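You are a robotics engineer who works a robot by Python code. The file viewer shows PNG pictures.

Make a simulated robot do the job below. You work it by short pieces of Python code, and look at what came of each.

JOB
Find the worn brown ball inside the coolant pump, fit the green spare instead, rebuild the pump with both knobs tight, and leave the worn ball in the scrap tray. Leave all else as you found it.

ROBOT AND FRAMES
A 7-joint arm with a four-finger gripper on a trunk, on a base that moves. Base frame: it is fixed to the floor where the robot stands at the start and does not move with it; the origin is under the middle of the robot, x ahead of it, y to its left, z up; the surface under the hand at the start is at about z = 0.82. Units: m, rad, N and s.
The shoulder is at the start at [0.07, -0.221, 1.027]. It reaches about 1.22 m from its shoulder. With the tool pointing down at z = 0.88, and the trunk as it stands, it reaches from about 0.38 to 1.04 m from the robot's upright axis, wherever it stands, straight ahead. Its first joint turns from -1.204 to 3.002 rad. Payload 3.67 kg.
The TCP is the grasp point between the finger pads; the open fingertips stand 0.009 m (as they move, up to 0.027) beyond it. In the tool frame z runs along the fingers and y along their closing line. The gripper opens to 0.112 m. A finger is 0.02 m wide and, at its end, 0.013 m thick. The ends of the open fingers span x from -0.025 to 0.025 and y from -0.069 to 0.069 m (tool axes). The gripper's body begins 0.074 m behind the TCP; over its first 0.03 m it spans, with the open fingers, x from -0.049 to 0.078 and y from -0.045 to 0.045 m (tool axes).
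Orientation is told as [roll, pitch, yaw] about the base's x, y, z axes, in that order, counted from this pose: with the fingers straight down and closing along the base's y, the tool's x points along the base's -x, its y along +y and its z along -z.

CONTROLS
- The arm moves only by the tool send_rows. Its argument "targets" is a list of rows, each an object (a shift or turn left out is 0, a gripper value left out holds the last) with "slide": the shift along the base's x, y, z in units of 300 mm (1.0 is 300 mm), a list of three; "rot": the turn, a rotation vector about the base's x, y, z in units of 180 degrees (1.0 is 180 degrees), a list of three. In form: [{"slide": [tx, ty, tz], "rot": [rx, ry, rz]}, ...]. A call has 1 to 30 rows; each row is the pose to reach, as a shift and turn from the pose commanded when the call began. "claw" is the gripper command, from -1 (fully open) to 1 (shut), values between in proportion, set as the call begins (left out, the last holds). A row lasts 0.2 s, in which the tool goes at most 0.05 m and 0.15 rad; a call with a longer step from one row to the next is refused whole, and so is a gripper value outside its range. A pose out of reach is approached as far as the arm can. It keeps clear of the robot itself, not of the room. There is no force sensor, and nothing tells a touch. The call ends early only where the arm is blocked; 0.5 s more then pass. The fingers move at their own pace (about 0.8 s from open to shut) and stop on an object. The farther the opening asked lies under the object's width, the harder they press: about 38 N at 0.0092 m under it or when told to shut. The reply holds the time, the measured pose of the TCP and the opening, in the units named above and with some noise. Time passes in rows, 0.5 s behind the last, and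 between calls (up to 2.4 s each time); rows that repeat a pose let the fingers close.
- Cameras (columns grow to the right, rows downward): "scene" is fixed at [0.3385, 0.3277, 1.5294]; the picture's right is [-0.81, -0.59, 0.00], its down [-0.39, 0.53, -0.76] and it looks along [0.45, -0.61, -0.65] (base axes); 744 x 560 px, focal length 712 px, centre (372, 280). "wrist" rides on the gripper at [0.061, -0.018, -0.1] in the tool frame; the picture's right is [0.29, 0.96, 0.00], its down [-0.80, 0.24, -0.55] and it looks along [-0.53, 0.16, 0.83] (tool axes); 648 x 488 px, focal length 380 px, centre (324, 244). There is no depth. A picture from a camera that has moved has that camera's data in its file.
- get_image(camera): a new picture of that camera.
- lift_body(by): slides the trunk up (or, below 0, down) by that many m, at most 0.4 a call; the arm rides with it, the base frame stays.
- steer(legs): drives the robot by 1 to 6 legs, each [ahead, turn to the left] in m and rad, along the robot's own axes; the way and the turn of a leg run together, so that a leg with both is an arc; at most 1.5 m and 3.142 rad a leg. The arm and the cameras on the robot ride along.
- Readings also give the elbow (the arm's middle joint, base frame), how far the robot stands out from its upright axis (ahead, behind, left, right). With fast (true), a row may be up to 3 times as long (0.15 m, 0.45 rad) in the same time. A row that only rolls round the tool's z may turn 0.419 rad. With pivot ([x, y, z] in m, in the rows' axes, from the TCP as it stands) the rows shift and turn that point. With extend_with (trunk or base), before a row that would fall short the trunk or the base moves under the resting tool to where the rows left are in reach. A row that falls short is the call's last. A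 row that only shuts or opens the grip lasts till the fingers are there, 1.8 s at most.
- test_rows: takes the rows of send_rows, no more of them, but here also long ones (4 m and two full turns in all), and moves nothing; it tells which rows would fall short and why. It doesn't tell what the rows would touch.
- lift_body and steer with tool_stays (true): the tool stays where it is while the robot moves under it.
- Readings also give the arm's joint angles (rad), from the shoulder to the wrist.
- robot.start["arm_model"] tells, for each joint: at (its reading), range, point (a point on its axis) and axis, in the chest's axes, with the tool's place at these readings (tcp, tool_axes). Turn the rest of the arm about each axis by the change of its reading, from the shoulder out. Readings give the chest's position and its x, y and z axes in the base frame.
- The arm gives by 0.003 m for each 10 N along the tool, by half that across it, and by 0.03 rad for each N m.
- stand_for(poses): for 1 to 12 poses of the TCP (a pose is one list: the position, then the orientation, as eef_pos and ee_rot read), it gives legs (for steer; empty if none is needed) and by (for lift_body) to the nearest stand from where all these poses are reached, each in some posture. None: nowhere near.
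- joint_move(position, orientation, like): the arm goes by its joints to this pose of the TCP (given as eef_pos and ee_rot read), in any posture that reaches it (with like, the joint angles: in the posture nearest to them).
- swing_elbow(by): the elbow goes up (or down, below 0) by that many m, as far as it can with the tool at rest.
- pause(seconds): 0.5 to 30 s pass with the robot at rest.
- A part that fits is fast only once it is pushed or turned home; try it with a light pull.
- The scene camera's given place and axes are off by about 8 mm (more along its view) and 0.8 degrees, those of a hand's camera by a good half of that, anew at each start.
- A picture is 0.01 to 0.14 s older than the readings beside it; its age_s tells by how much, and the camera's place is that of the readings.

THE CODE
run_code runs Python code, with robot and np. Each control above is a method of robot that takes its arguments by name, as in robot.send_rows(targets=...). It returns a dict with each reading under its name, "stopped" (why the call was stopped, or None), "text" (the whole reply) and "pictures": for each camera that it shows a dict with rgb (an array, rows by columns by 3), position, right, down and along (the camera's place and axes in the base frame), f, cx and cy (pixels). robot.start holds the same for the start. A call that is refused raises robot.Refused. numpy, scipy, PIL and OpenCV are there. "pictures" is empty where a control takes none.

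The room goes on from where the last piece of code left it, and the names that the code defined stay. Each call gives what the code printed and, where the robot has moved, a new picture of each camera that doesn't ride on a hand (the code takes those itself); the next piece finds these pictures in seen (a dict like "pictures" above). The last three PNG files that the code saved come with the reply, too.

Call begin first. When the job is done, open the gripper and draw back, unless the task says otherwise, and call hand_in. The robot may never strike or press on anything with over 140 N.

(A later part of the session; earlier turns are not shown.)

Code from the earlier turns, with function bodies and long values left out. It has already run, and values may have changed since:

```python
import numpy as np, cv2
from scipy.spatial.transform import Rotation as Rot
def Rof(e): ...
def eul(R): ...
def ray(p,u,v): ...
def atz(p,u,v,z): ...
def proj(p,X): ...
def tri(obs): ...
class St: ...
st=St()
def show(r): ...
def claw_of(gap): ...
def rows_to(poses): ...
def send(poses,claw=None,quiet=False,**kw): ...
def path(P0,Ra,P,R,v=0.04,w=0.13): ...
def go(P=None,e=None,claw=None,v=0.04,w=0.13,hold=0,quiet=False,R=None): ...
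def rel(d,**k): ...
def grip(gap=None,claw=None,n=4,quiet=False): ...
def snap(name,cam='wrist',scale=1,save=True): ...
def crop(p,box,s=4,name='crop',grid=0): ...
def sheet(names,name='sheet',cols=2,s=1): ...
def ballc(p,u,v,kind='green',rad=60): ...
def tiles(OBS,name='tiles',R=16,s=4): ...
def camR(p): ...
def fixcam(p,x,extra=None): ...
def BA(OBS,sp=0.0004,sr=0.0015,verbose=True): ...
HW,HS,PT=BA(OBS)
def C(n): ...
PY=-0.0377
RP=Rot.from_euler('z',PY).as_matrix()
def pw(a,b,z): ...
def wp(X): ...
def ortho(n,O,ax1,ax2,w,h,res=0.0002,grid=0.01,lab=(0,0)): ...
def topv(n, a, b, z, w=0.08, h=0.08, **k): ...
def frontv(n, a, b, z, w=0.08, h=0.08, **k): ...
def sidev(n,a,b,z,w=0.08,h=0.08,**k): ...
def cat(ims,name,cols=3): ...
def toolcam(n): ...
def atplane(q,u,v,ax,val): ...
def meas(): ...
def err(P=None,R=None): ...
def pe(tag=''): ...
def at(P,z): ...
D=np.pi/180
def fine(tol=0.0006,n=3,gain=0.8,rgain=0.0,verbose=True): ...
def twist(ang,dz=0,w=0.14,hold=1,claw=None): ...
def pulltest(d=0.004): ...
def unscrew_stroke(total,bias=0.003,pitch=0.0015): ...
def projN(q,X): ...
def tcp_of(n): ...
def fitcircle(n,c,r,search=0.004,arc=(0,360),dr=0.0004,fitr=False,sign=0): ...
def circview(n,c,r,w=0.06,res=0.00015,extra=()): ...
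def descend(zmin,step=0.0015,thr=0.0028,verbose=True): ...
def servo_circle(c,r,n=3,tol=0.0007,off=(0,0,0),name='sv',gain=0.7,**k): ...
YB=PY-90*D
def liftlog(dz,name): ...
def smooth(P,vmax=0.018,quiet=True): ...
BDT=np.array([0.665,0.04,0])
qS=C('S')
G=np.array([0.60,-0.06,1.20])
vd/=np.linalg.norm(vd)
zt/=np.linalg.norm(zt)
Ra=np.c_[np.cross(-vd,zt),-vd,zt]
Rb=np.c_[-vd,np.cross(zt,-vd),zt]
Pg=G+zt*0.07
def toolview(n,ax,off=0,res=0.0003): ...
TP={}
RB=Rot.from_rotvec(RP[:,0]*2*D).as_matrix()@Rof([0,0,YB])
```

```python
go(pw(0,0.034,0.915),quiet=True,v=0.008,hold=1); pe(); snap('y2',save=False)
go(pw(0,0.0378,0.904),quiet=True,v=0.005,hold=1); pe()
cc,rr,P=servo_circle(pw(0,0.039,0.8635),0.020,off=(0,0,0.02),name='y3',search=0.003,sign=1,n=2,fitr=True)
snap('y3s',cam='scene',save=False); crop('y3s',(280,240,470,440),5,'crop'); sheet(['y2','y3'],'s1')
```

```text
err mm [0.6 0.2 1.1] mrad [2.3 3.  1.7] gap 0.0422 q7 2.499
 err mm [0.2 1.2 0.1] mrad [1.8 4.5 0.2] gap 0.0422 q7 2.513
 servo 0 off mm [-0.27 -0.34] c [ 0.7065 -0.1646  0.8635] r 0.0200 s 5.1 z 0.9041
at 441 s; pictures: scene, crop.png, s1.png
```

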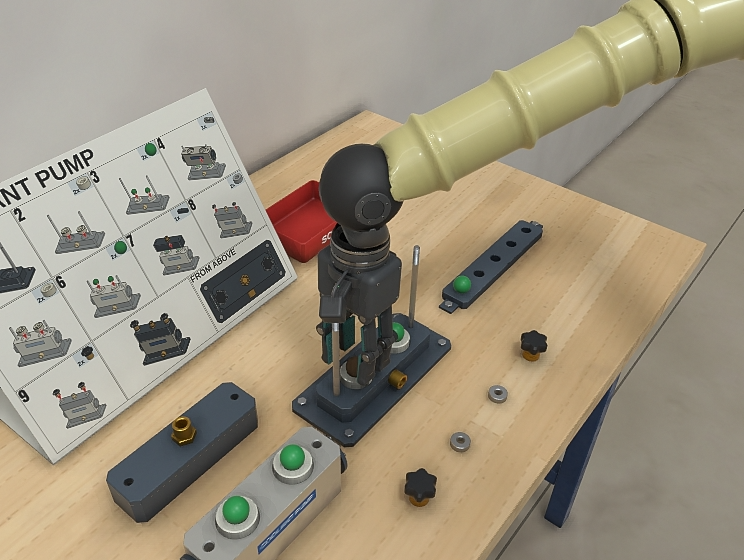

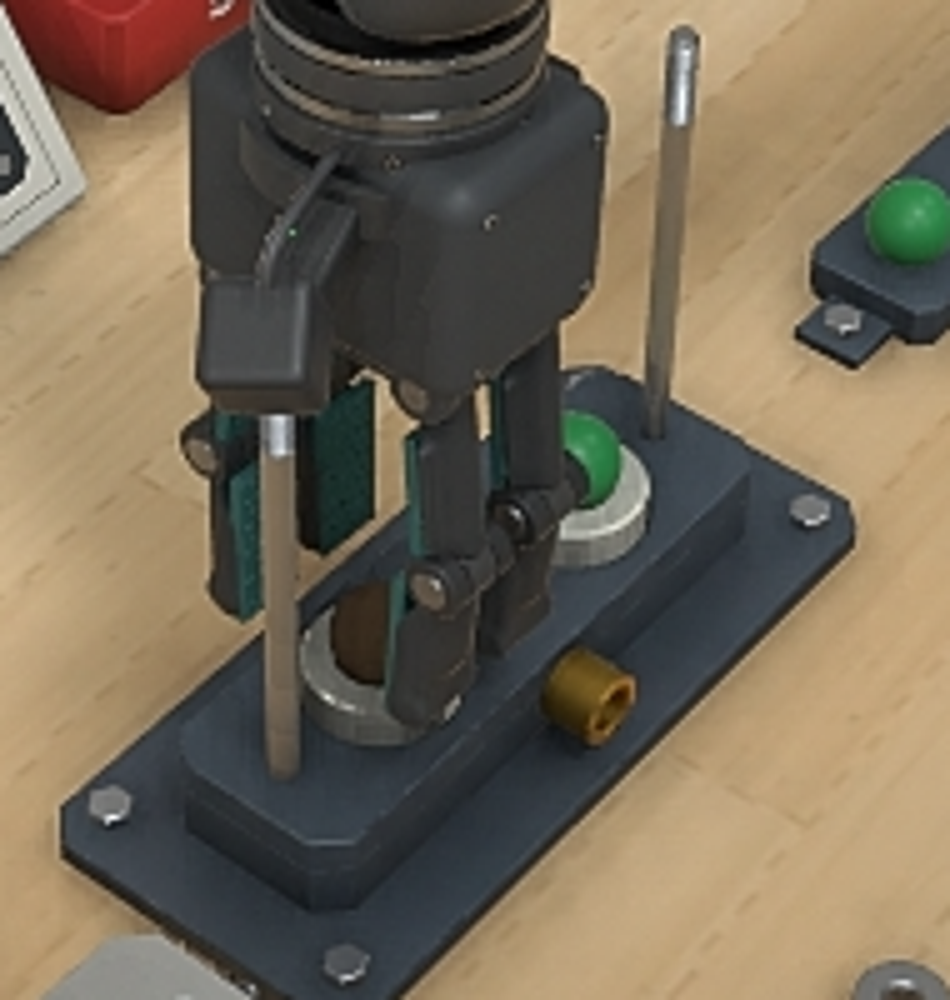

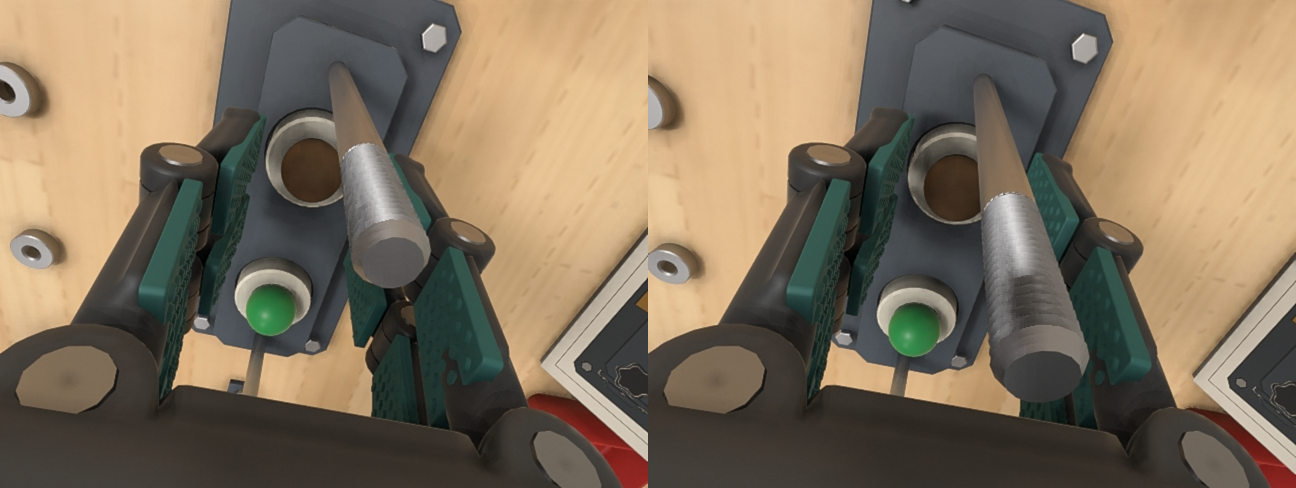

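```python
grip(0.035,n=1,quiet=True)
zc=descend(0.8915,step=0.0025,thr=0.0025); pe(); snap('y4',save=False)
grip(0.028,n=2,quiet=True); grip(0.018,n=3); pe(); snap('y5',save=False); snap('y5s',cam='scene',save=False)
rel([0,0,0.008],v=0.003,quiet=True); pe(); snap('y6',save=False)
rel(RP@np.array([0,-0.004,0.02]),v=0.006,quiet=True); pe(); snap('y7',save=False); snap('y7s',cam='scene',save=False)
crop('y7s',(280,240,470,440),5,'crop'); sheet(['y4','y5','y6','y7'],'s1')
```

```text
[(0.9015, 0.9019, 0.9017), (0.899, 0.8998, 0.901), (0.8965, 0.896, 0.8984), (0.894, 0.8943, 0.8944), (0.8915, 0.8927, 0.8933)]
 err mm [-0.6 -0.2  1.2] mrad [2.  4.2 0.3] gap 0.0351 q7 2.517
t 446.2 pos [0.7065, -0.1671, 0.8933] rot [-0.004, 0.042, -1.608] gap 0.0239 stop None q [2.299, 0.63, 0.778, 1.892, -1.052, -1.115, 2.517]
 err mm [-0.9 -0.3  1.3] mrad [3.6 4.6 0.2] gap 0.0239 q7 2.517
 err mm [-0.8  0.2  0.1] mrad [ 4.7  4.6 -0.7] gap 0.0239 q7 2.513
 err mm [0.  0.2 0.5] mrad [ 2.6  3.8 -0.2] gap 0.0239 q7 2.498
at 448 s; pictures: scene, crop.png, s1.png
```

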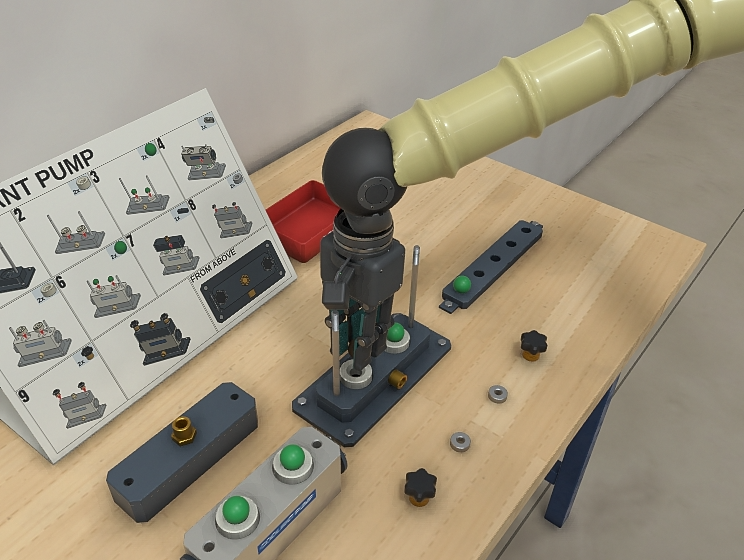

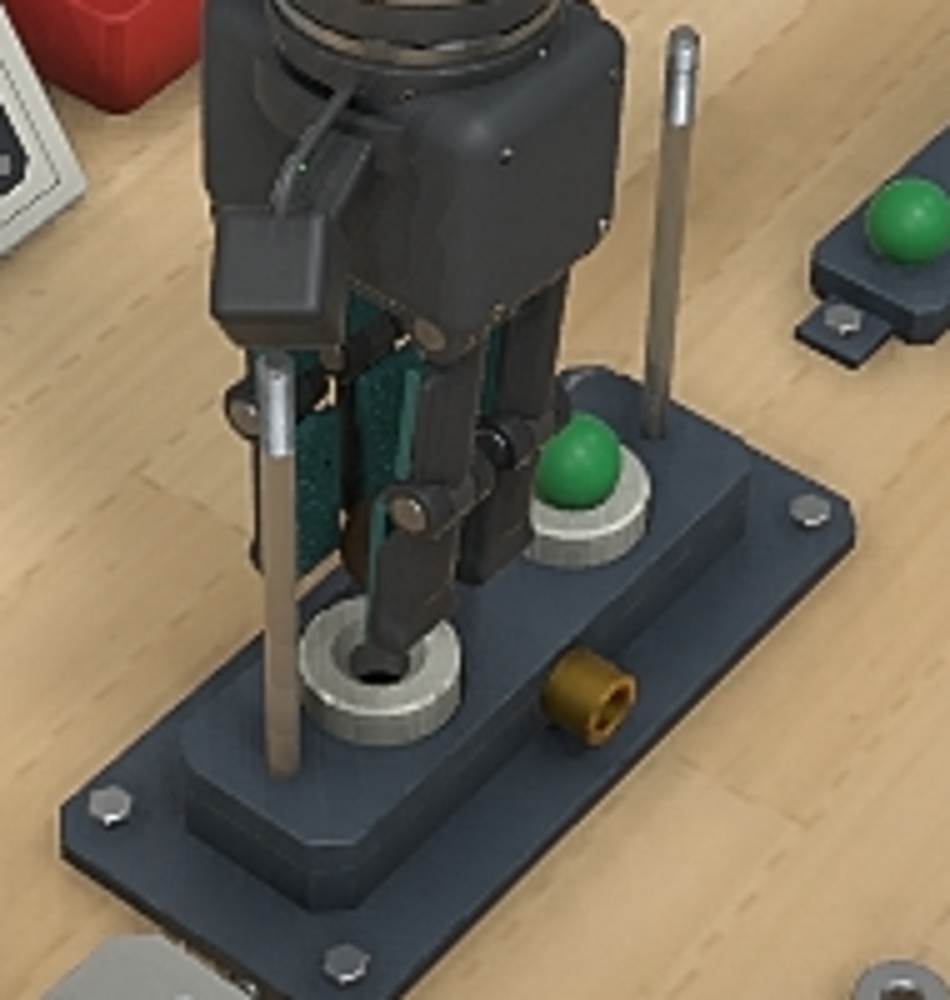

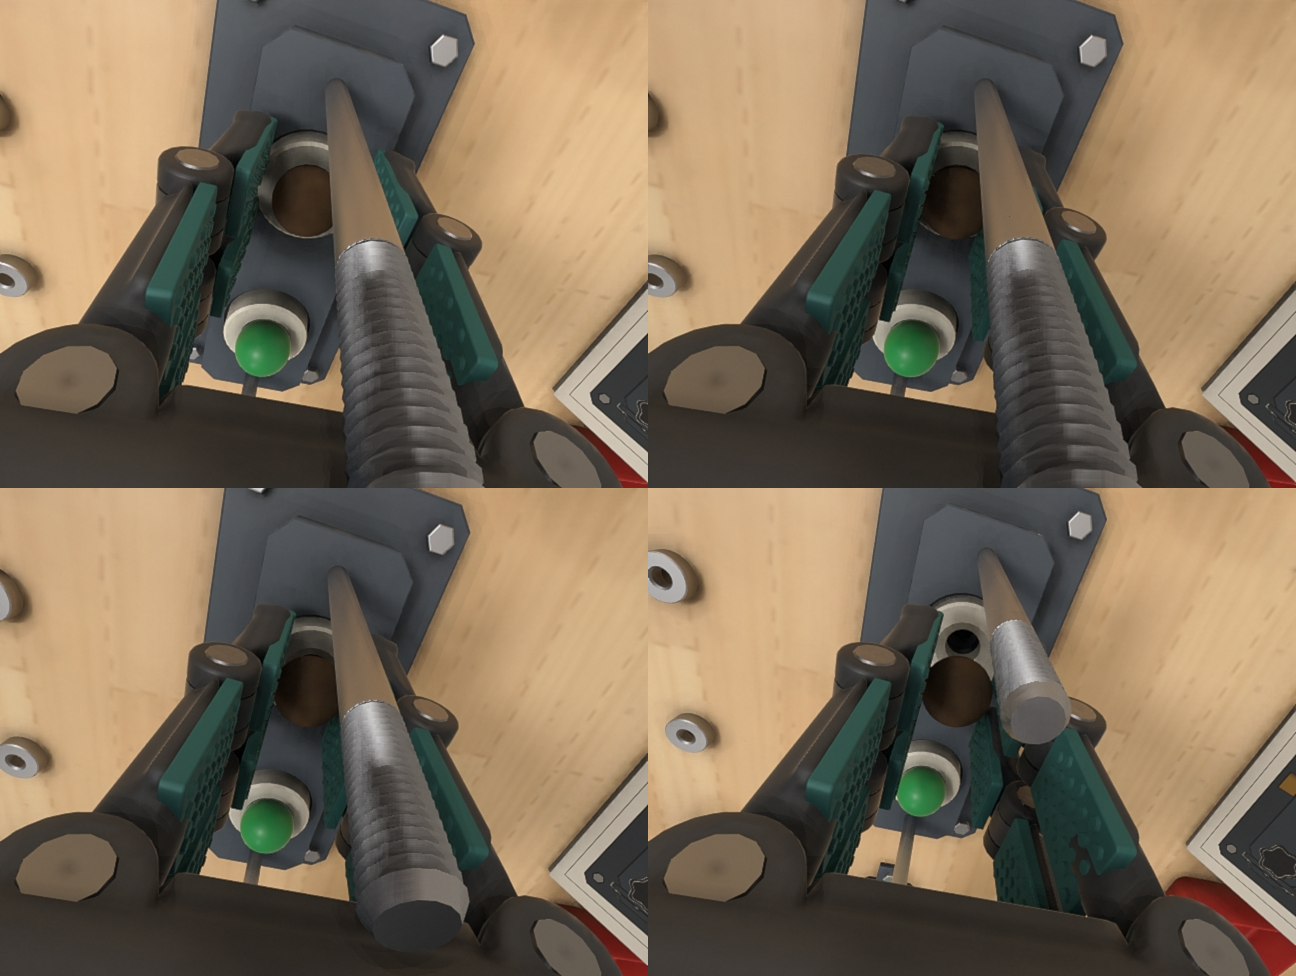

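```python
go(pw(0,0.028,0.95),quiet=True,v=0.008); go(pw(0,0.028,1.06),quiet=True,v=0.02)
print(robot.test_rows(targets=rows_to([(np.array([0.88,-0.41,1.03]),Rof([0,0,0])),(np.array([0.975,-0.41,0.95]),Rof([0,0,0])),(np.array([0.975,-0.41,0.86]),Rof([0,0,0]))]))['text'])
go([0.80,-0.33,1.06],[0,0,-0.6],quiet=True,v=0.025)
go([0.88,-0.41,1.0],[0,0,0],quiet=True,v=0.025,hold=1); snap('z0',scale=2); print(st.last['finger_gap'])
crop('S',(250,170,380,275),8,'crop',grid=10)
```

```text
every row is in reach
0.0239
at 455 s; pictures: scene, z0.png, crop.png
```

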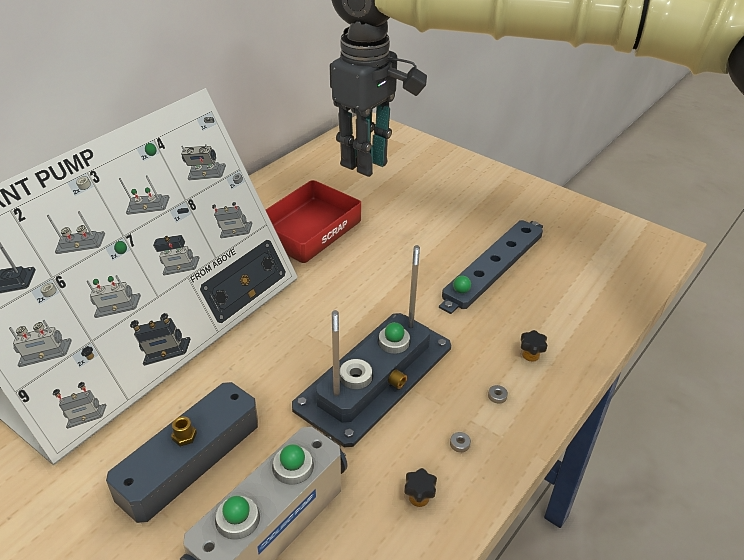

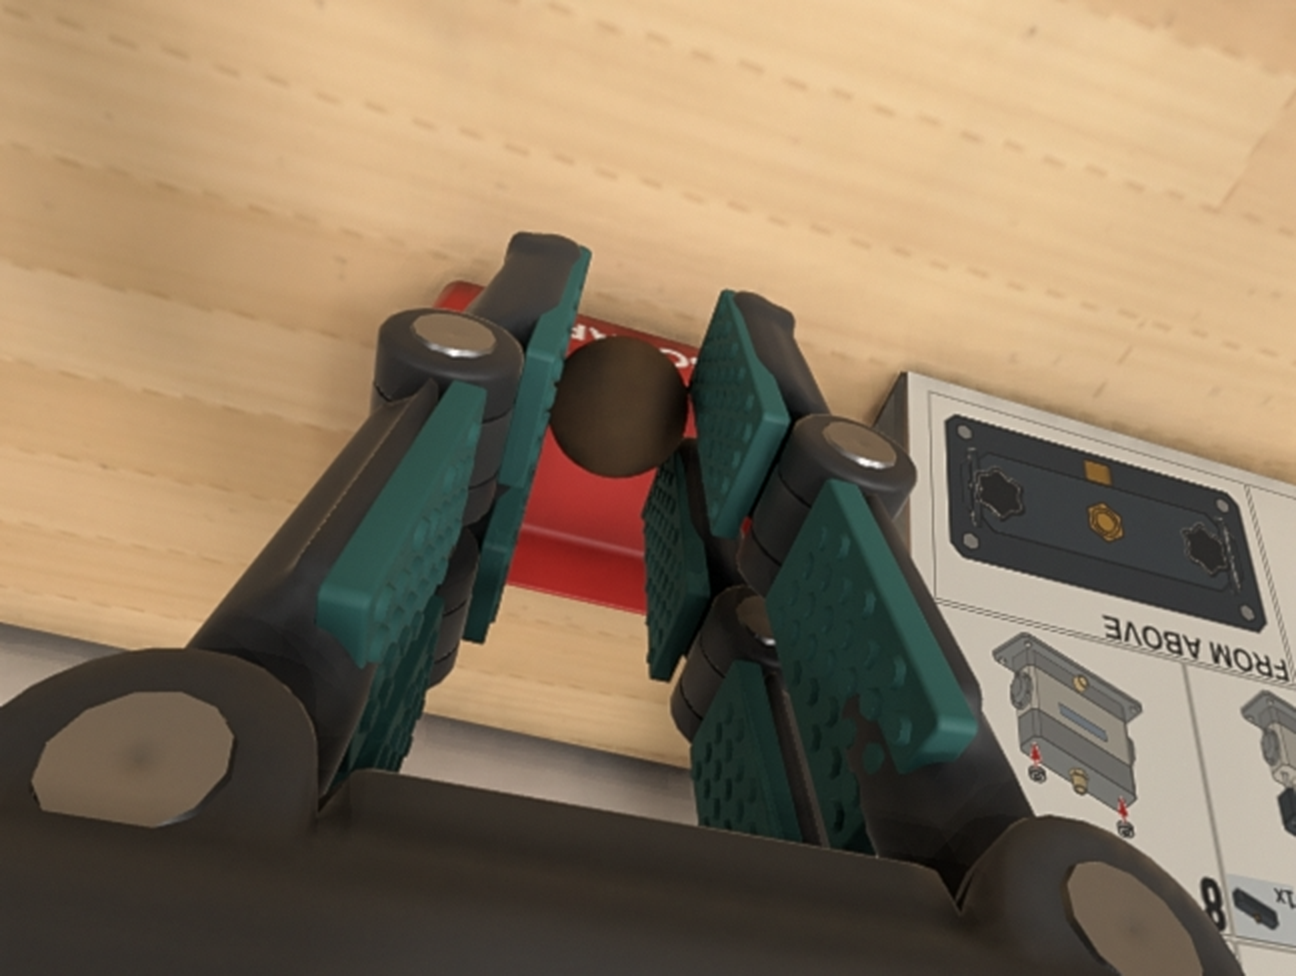

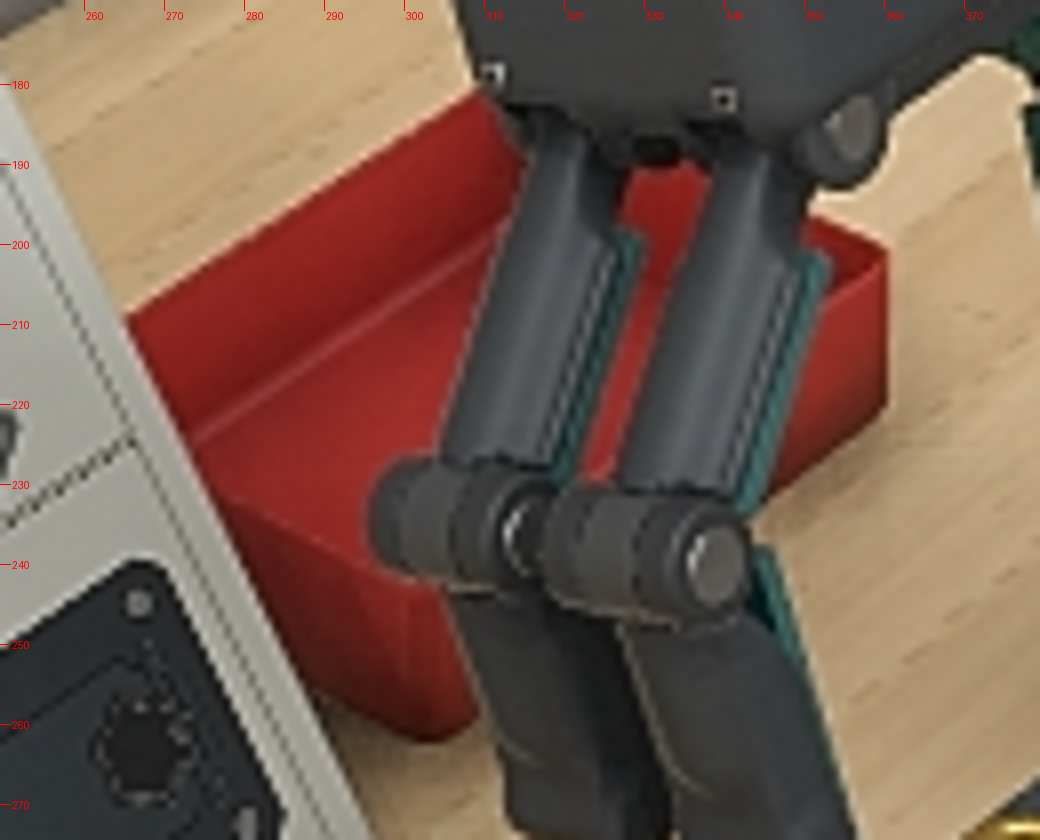

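```python
q=C('S')
for z in (0.855,0.86):
    print(z,[atz(q,u,v,z) for u,v in [(302,244),(361,201),(313,180)]])
cs=[atz(q,u,v,0.857) for u,v in [(302,244),(361,201),(313,180)]]
TR=(cs[0]+cs[2])/2; print(TR)
TRD=np.array([TR[0],TR[1]-0.012,0])
go(at(TRD,0.93),quiet=True,v=0.02,hold=1); pe(); snap('z1',scale=2); snap('z1s',cam='scene',save=False)
ortho('z1',at(TR,0.857),[1,0,0],[0,1,0],0.2,0.2,res=0.0003,lab=(TR[0],TR[1])).save('o1.png')
```

```text
0.855 [array([ 0.9336, -0.3276,  0.855 ]), array([ 0.9326, -0.4755,  0.855 ]), array([ 1.0358, -0.4756,  0.855 ])]
0.86 [array([ 0.9292, -0.3228,  0.86  ]), array([ 0.9282, -0.4696,  0.86  ]), array([ 1.0306, -0.4697,  0.86  ])]
[ 0.9828 -0.3994  0.857 ]
 err mm [0.2 0.8 0.9] mrad [ 1.2  5.5 -4.9] gap 0.0239 q7 0.199
at 457 s; pictures: scene, z1.png, o1.png
```

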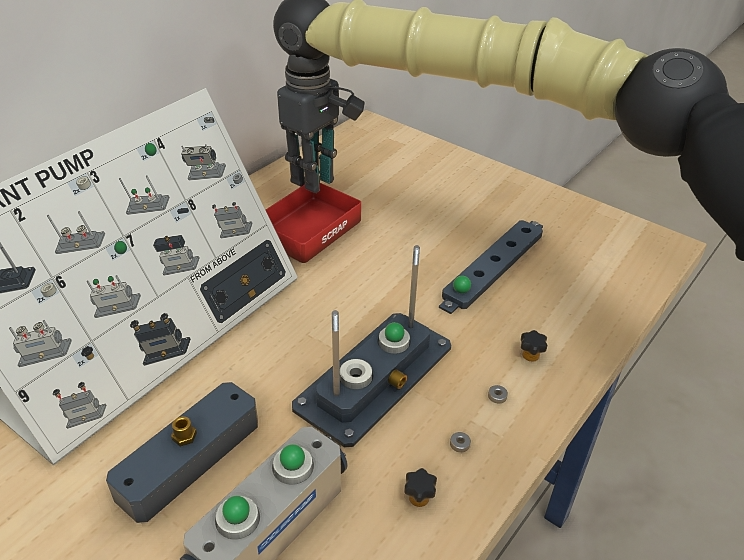

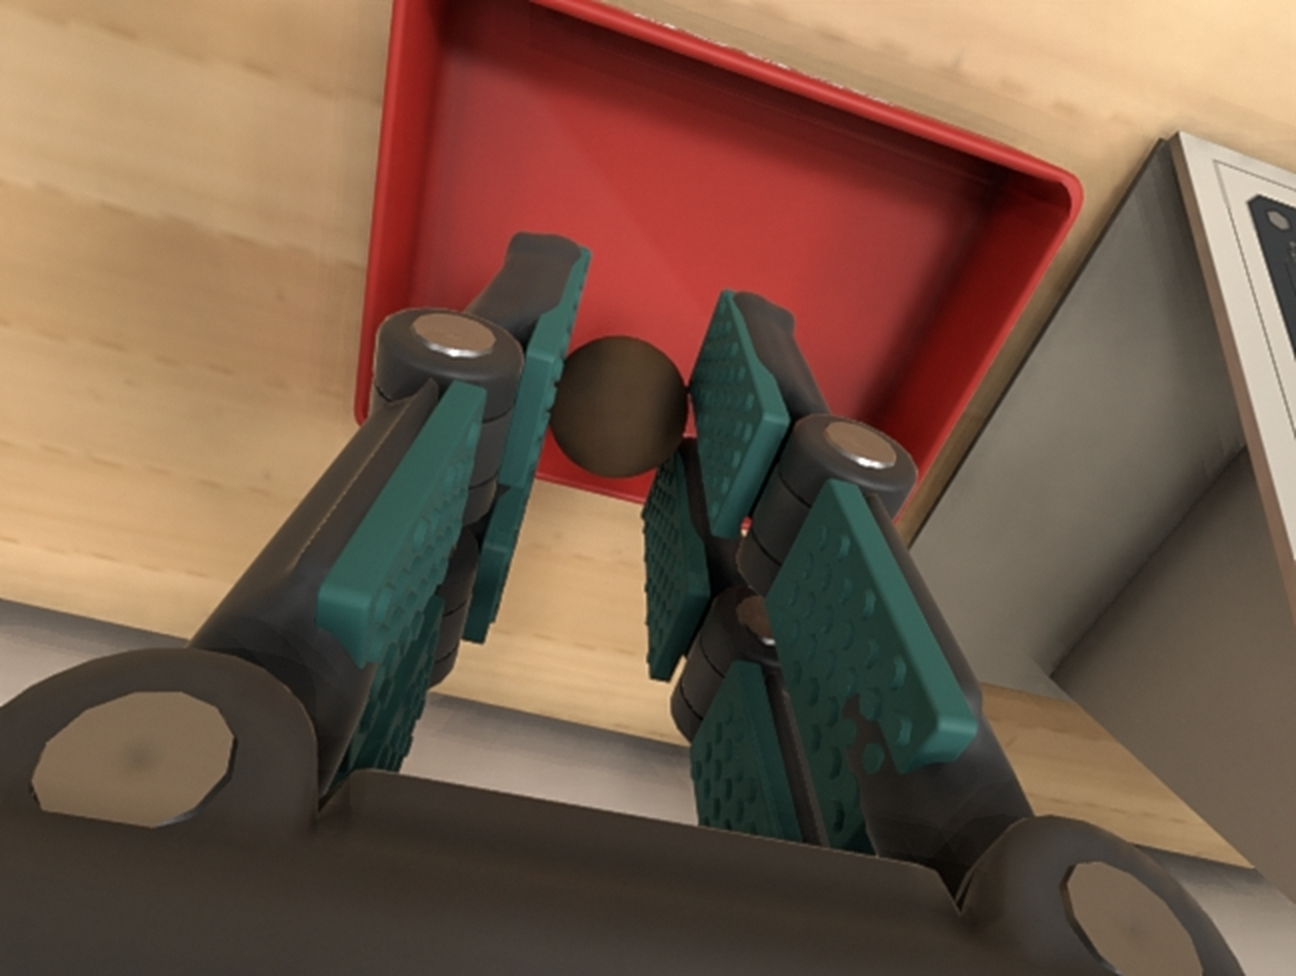

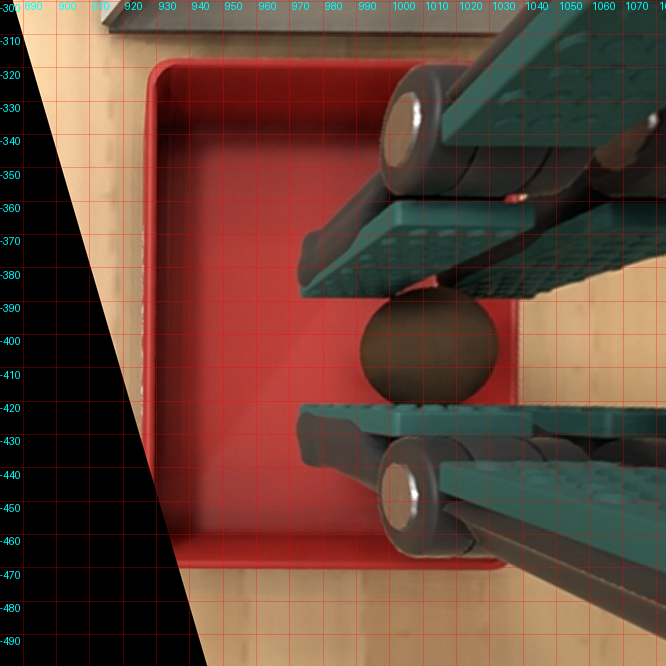

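```python
TRD=np.array([0.982,-0.405,0])
go(at(TRD,0.868),quiet=True,v=0.012,hold=1); a,b=pe()
zc=descend(0.853,thr=0.002); print(zc)
rel([0,0,0.0015],quiet=True)
grip(0.029,n=2,quiet=True); grip(0.042,n=2,quiet=True); snap('z2',save=False)
go(at(TRD,0.95),quiet=True,v=0.012,hold=1); snap('z3',save=False)
go([0.85,-0.43,0.98],quiet=True,v=0.03); snap('z4',save=False)
sheet(['z2','z3','z4'],'s1')
```

```text
err mm [ 1.1 -0.8  0.7] mrad [ 0.9  5.7 -3.5] gap 0.0239 q7 0.227
[(0.8665, 0.8674, 0.8676), (0.865, 0.8662, 0.8667), (0.8635, 0.8634, 0.8635), (0.862, 0.8637, 0.8629), (0.8605, 0.8618, 0.8619), (0.859, 0.8603, 0.8597), (0.8575, 0.8584, 0.859), (0.856, 0.8584, 0.8589), (0.8545, 0.8586, 0.8589)]
0.8585646454746385
at 470 s; pictures: scene, s1.png
```

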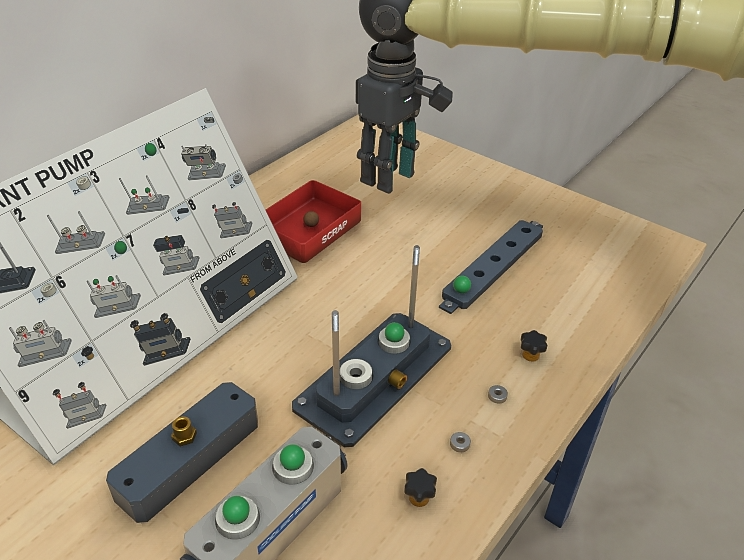

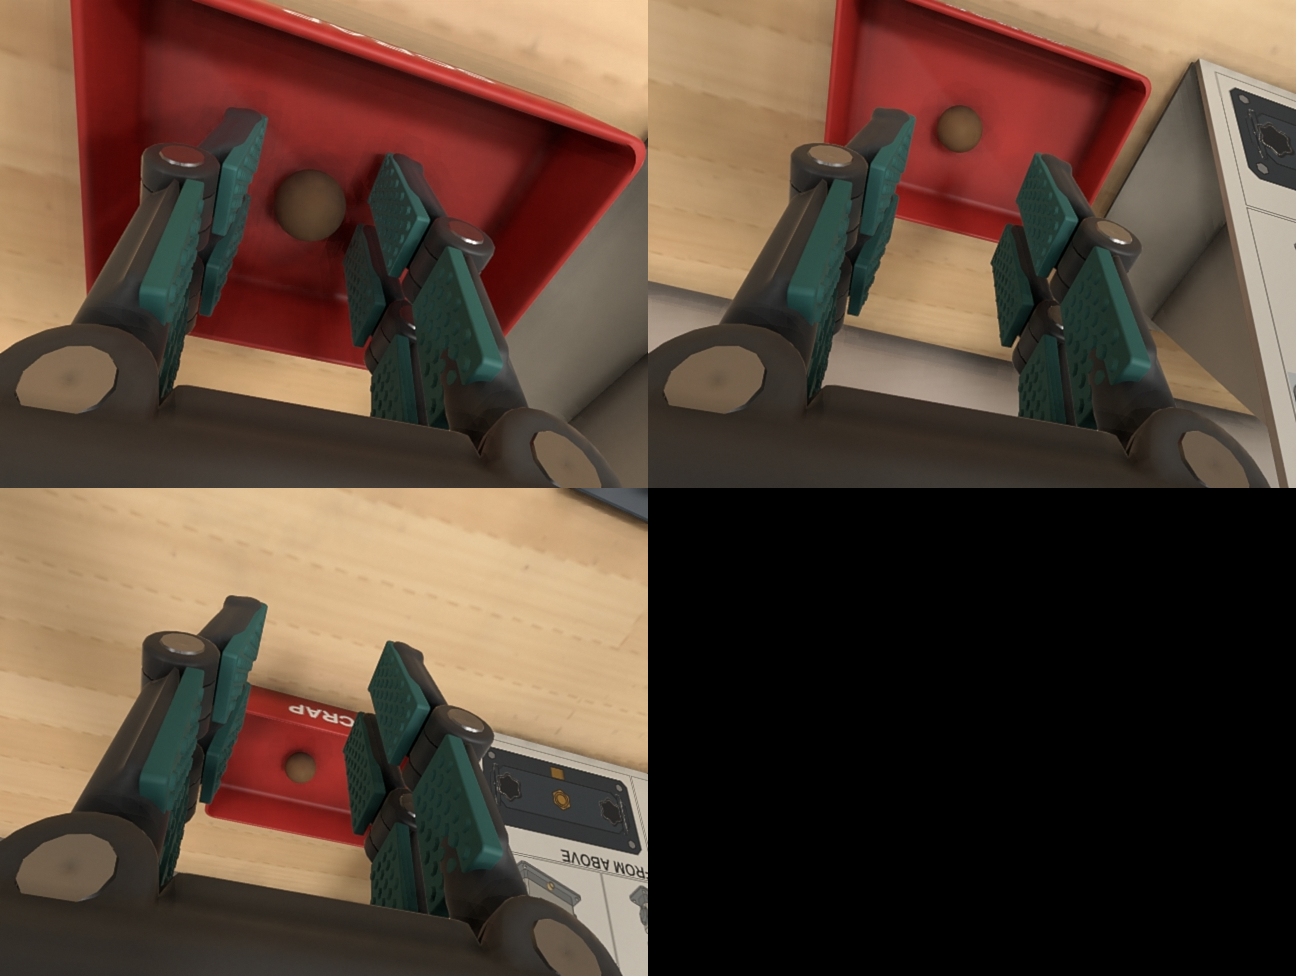

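```python
BL=PT['BALL']
go(at(BL,0.96),[0,0,PY],quiet=True,v=0.03); go(at(BL,0.895),quiet=True,v=0.015,hold=1); fine(n=1)
def servo_ball(c,n=2,tol=0.0007,name='sb'):
    for i in range(n+1):
        snap(name,save=False); q=C(name); uv=proj(q,c); cc,ang=ballc(q,*uv); X=atz(q,*cc,c[2]); P,Rt=tcp_of(name); d=X-P; d[2]=0
        print(' ball',X,np.round(d*1000,2),'z %.4f'%P[2])
        if np.linalg.norm(d)<tol or i==n: break
        P0=st.p.copy(); st.p=st.p-d*0.7; send([(P0,st.R)]*2,quiet=True)
servo_ball(BL)
go(at(BL,0.8655),quiet=True,v=0.008,hold=1); pe(); servo_ball(BL,n=1)
grip(0.029,n=2,quiet=True); grip(0.018,n=3); pe(); snap('a0',save=False)
rel([0,0,0.01],v=0.004,quiet=True); rel([0,0,0.04],v=0.012,quiet=True); snap('a1',save=False); print(st.last['finger_gap'])
sheet(['sb','a0','a1','z1'],'s1')
```

```text
fine 1 [-0.7  0.1 -1. ] [-1.2  3.6 -0.3]
 ball [ 0.6979 -0.4078  0.8452] [ 0.92 -0.39  0.  ] z 0.8940
 ball [ 0.6972 -0.4076  0.8452] [ 0.75 -0.32  0.  ] z 0.8966
 ball [ 0.6967 -0.4076  0.8452] [0.05 0.54 0.  ] z 0.8941
 err mm [ 1.  -0.8  1. ] mrad [-2.4  2.4  0. ] gap 0.0416 q7 0.695
 ball [ 0.698  -0.4072  0.8452] [-0.67  1.17  0.  ] z 0.8665
 ball [ 0.6978 -0.4077  0.8452] [0.44 0.96 0.  ] z 0.8676
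t 478.6 pos [0.6969, -0.4067, 0.8679] rot [-0.001, 0.005, -0.039] gap 0.0241 stop None q [2.197, 1.084, 0.894, 1.861, -1.33, -1.398, 0.696]
 err mm [-0.7 -0.7  2.5] mrad [-3.   3.4  0.2] gap 0.0241 q7 0.696
0.0241
at 481 s; pictures: scene, s1.png
```

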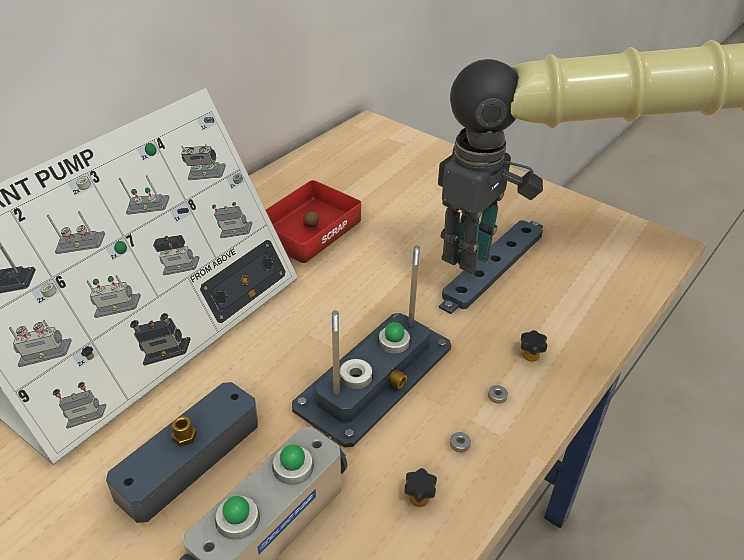

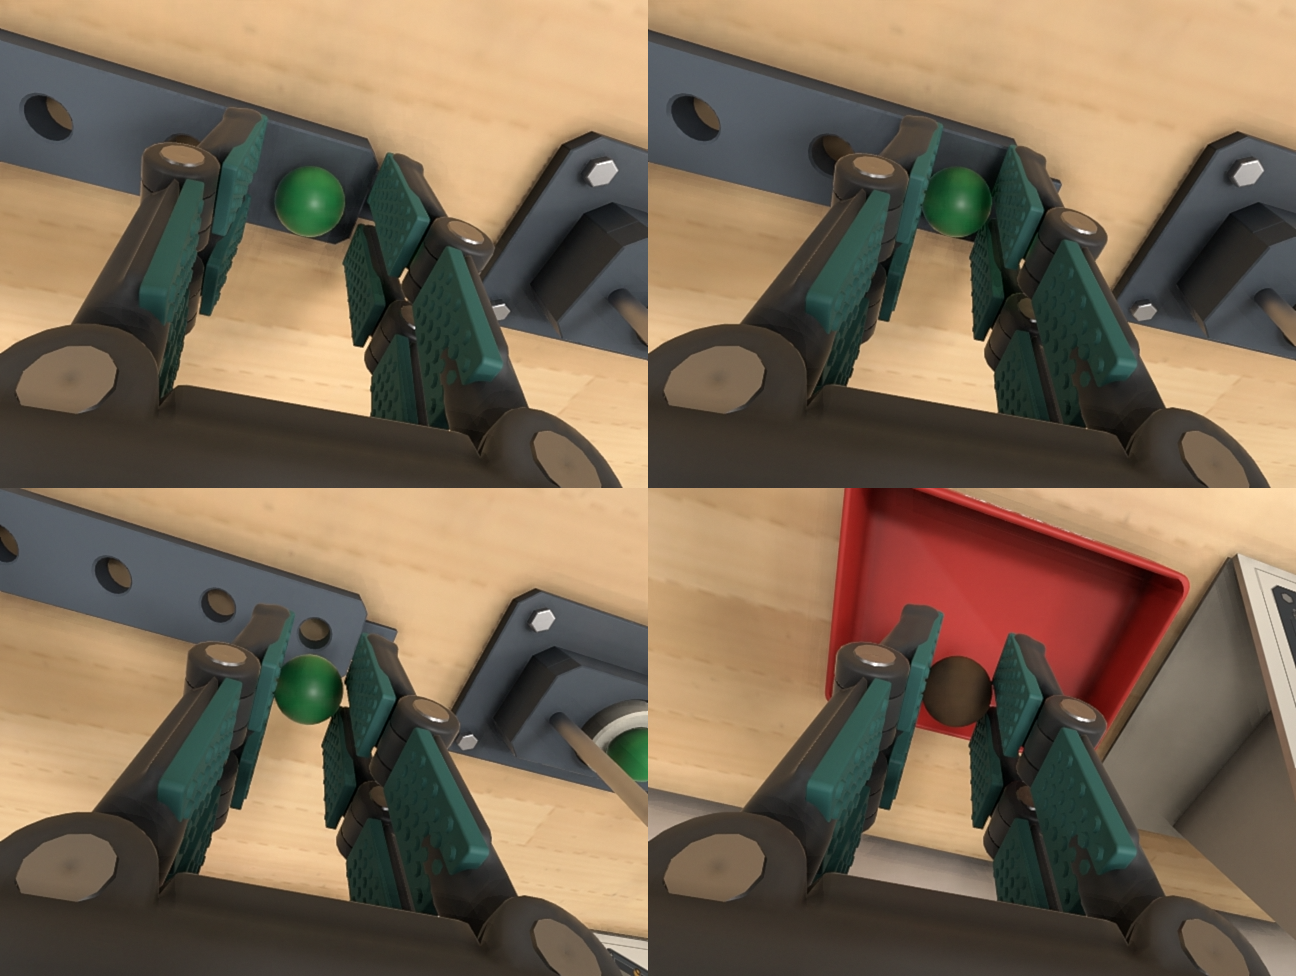

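```python
go(at(BL,1.07),quiet=True,v=0.03)
go(pw(0,0.030,1.07),R=RB,quiet=True,v=0.025)
go(pw(0,0.030,1.04),quiet=True,v=0.015,hold=1); fine(n=1); pe()
go(pw(0,0.030,0.96),quiet=True,v=0.012,hold=1); pe(); snap('a2',save=False)
c,r_,s_=fitcircle('a2',pw(0,0.039,0.8635),0.020,fitr=True,search=0.003,sign=1); print(wp(c),r_,s_,wp(tcp_of('a2')[0]))
go(pw(0,0.034,0.92),quiet=True,v=0.008,hold=1); pe(); snap('a3',save=False)
c,r_,s_=fitcircle('a3',pw(0,-0.039,0.8635),0.020,fitr=True,search=0.003,sign=1); print(wp(c),r_,s_,wp(tcp_of('a3')[0]))
sheet(['y1','a2','y7','a3'],'s1'); print(st.last['finger_gap'])
```

```text
fine 1 [ 1.2 -0.3  0.1] [ 3.8  3.3 -0.1]
 err mm [ 1.2 -0.3  0.1] mrad [ 3.8  3.3 -0.1] gap 0.0241 q7 2.442
 err mm [ 1.3 -1.  -0.8] mrad [1.9 1.7 0.2] gap 0.0241 q7 2.482
[0.0015 0.0379 0.8635] 0.020087605409272135 6.6384645796688195 [0.0014 0.029  0.9592]
 err mm [ 1.   0.6 -0. ] mrad [ 1.1  5.2 -0.3] gap 0.0241 q7 2.503
[ 0.0003 -0.0395  0.8635] 0.02029230677314851 4.780066316495826 [0.001  0.0346 0.92  ]
0.0241
at 491 s; pictures: scene, s1.png
```

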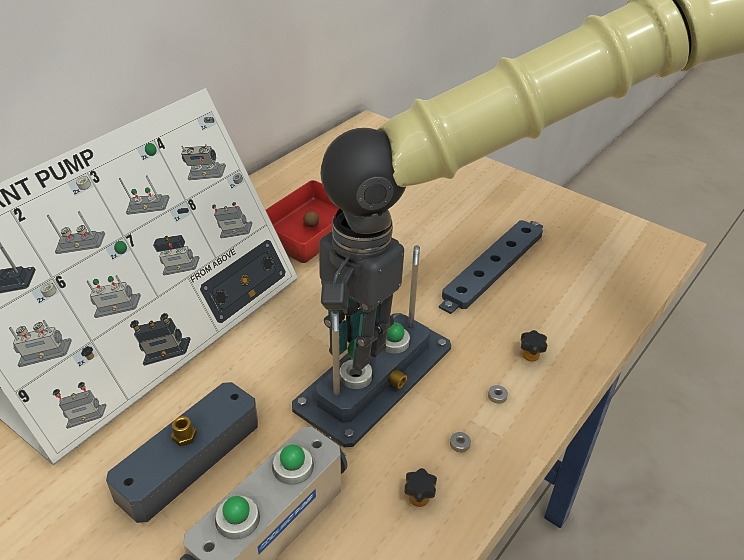

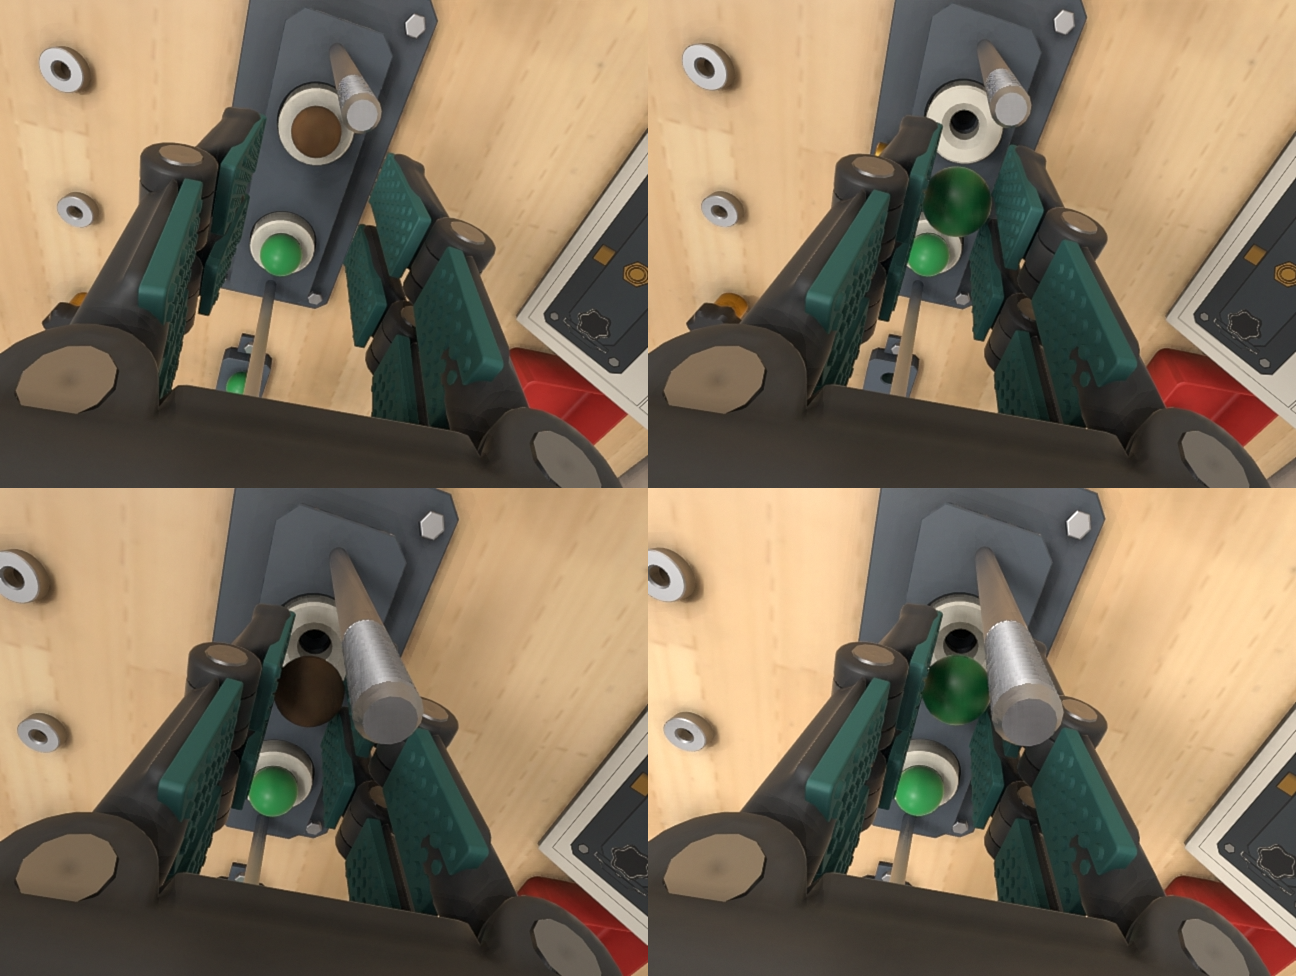

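```python
go(pw(-0.0007,0.0378,0.902),quiet=True,v=0.005,hold=1); pe(); snap('a4',save=False)
zc=descend(0.8895,thr=0.002); print(zc); pe(); snap('a5',save=False)
go(at(st.p,0.8925),quiet=True)
grip(0.028,n=2,quiet=True); grip(0.038,n=2,quiet=True); snap('a6',save=False)
rel(RP@np.array([0,-0.001,0.022]),v=0.005,quiet=True); go(pw(0,0.028,0.95),quiet=True,v=0.008); snap('a7',save=False)
go(pw(0,0.028,1.07),quiet=True,v=0.02)
sheet(['a4','a5','a6','a7'],'s1')
go([0.60,-0.2,1.07],[0,-0.2,PY],quiet=True)
go([0.61,-0.2,0.94],[0,-0.6,PY],quiet=True,hold=1,claw=claw_of(0.1)); snap('a8',scale=2)
frontv('a8',0,0,0.87,0.2,0.07,res=0.00017).save('o1.png')
```

```text
err mm [-0.2  0.7 -0.1] mrad [1.3 4.3 1. ] gap 0.0241 q7 2.522
[(0.9005, 0.9014, 0.9006), (0.899, 0.8985, 0.8988), (0.8975, 0.8976, 0.8977), (0.896, 0.897, 0.896), (0.8945, 0.8966, 0.8956)]
0.8965581282033893
 err mm [-0.7 -0.   2.1] mrad [2.8 0.8 0.8] gap 0.0241 q7 2.524
at 506 s; pictures: scene, s1.png, a8.png, o1.png
```

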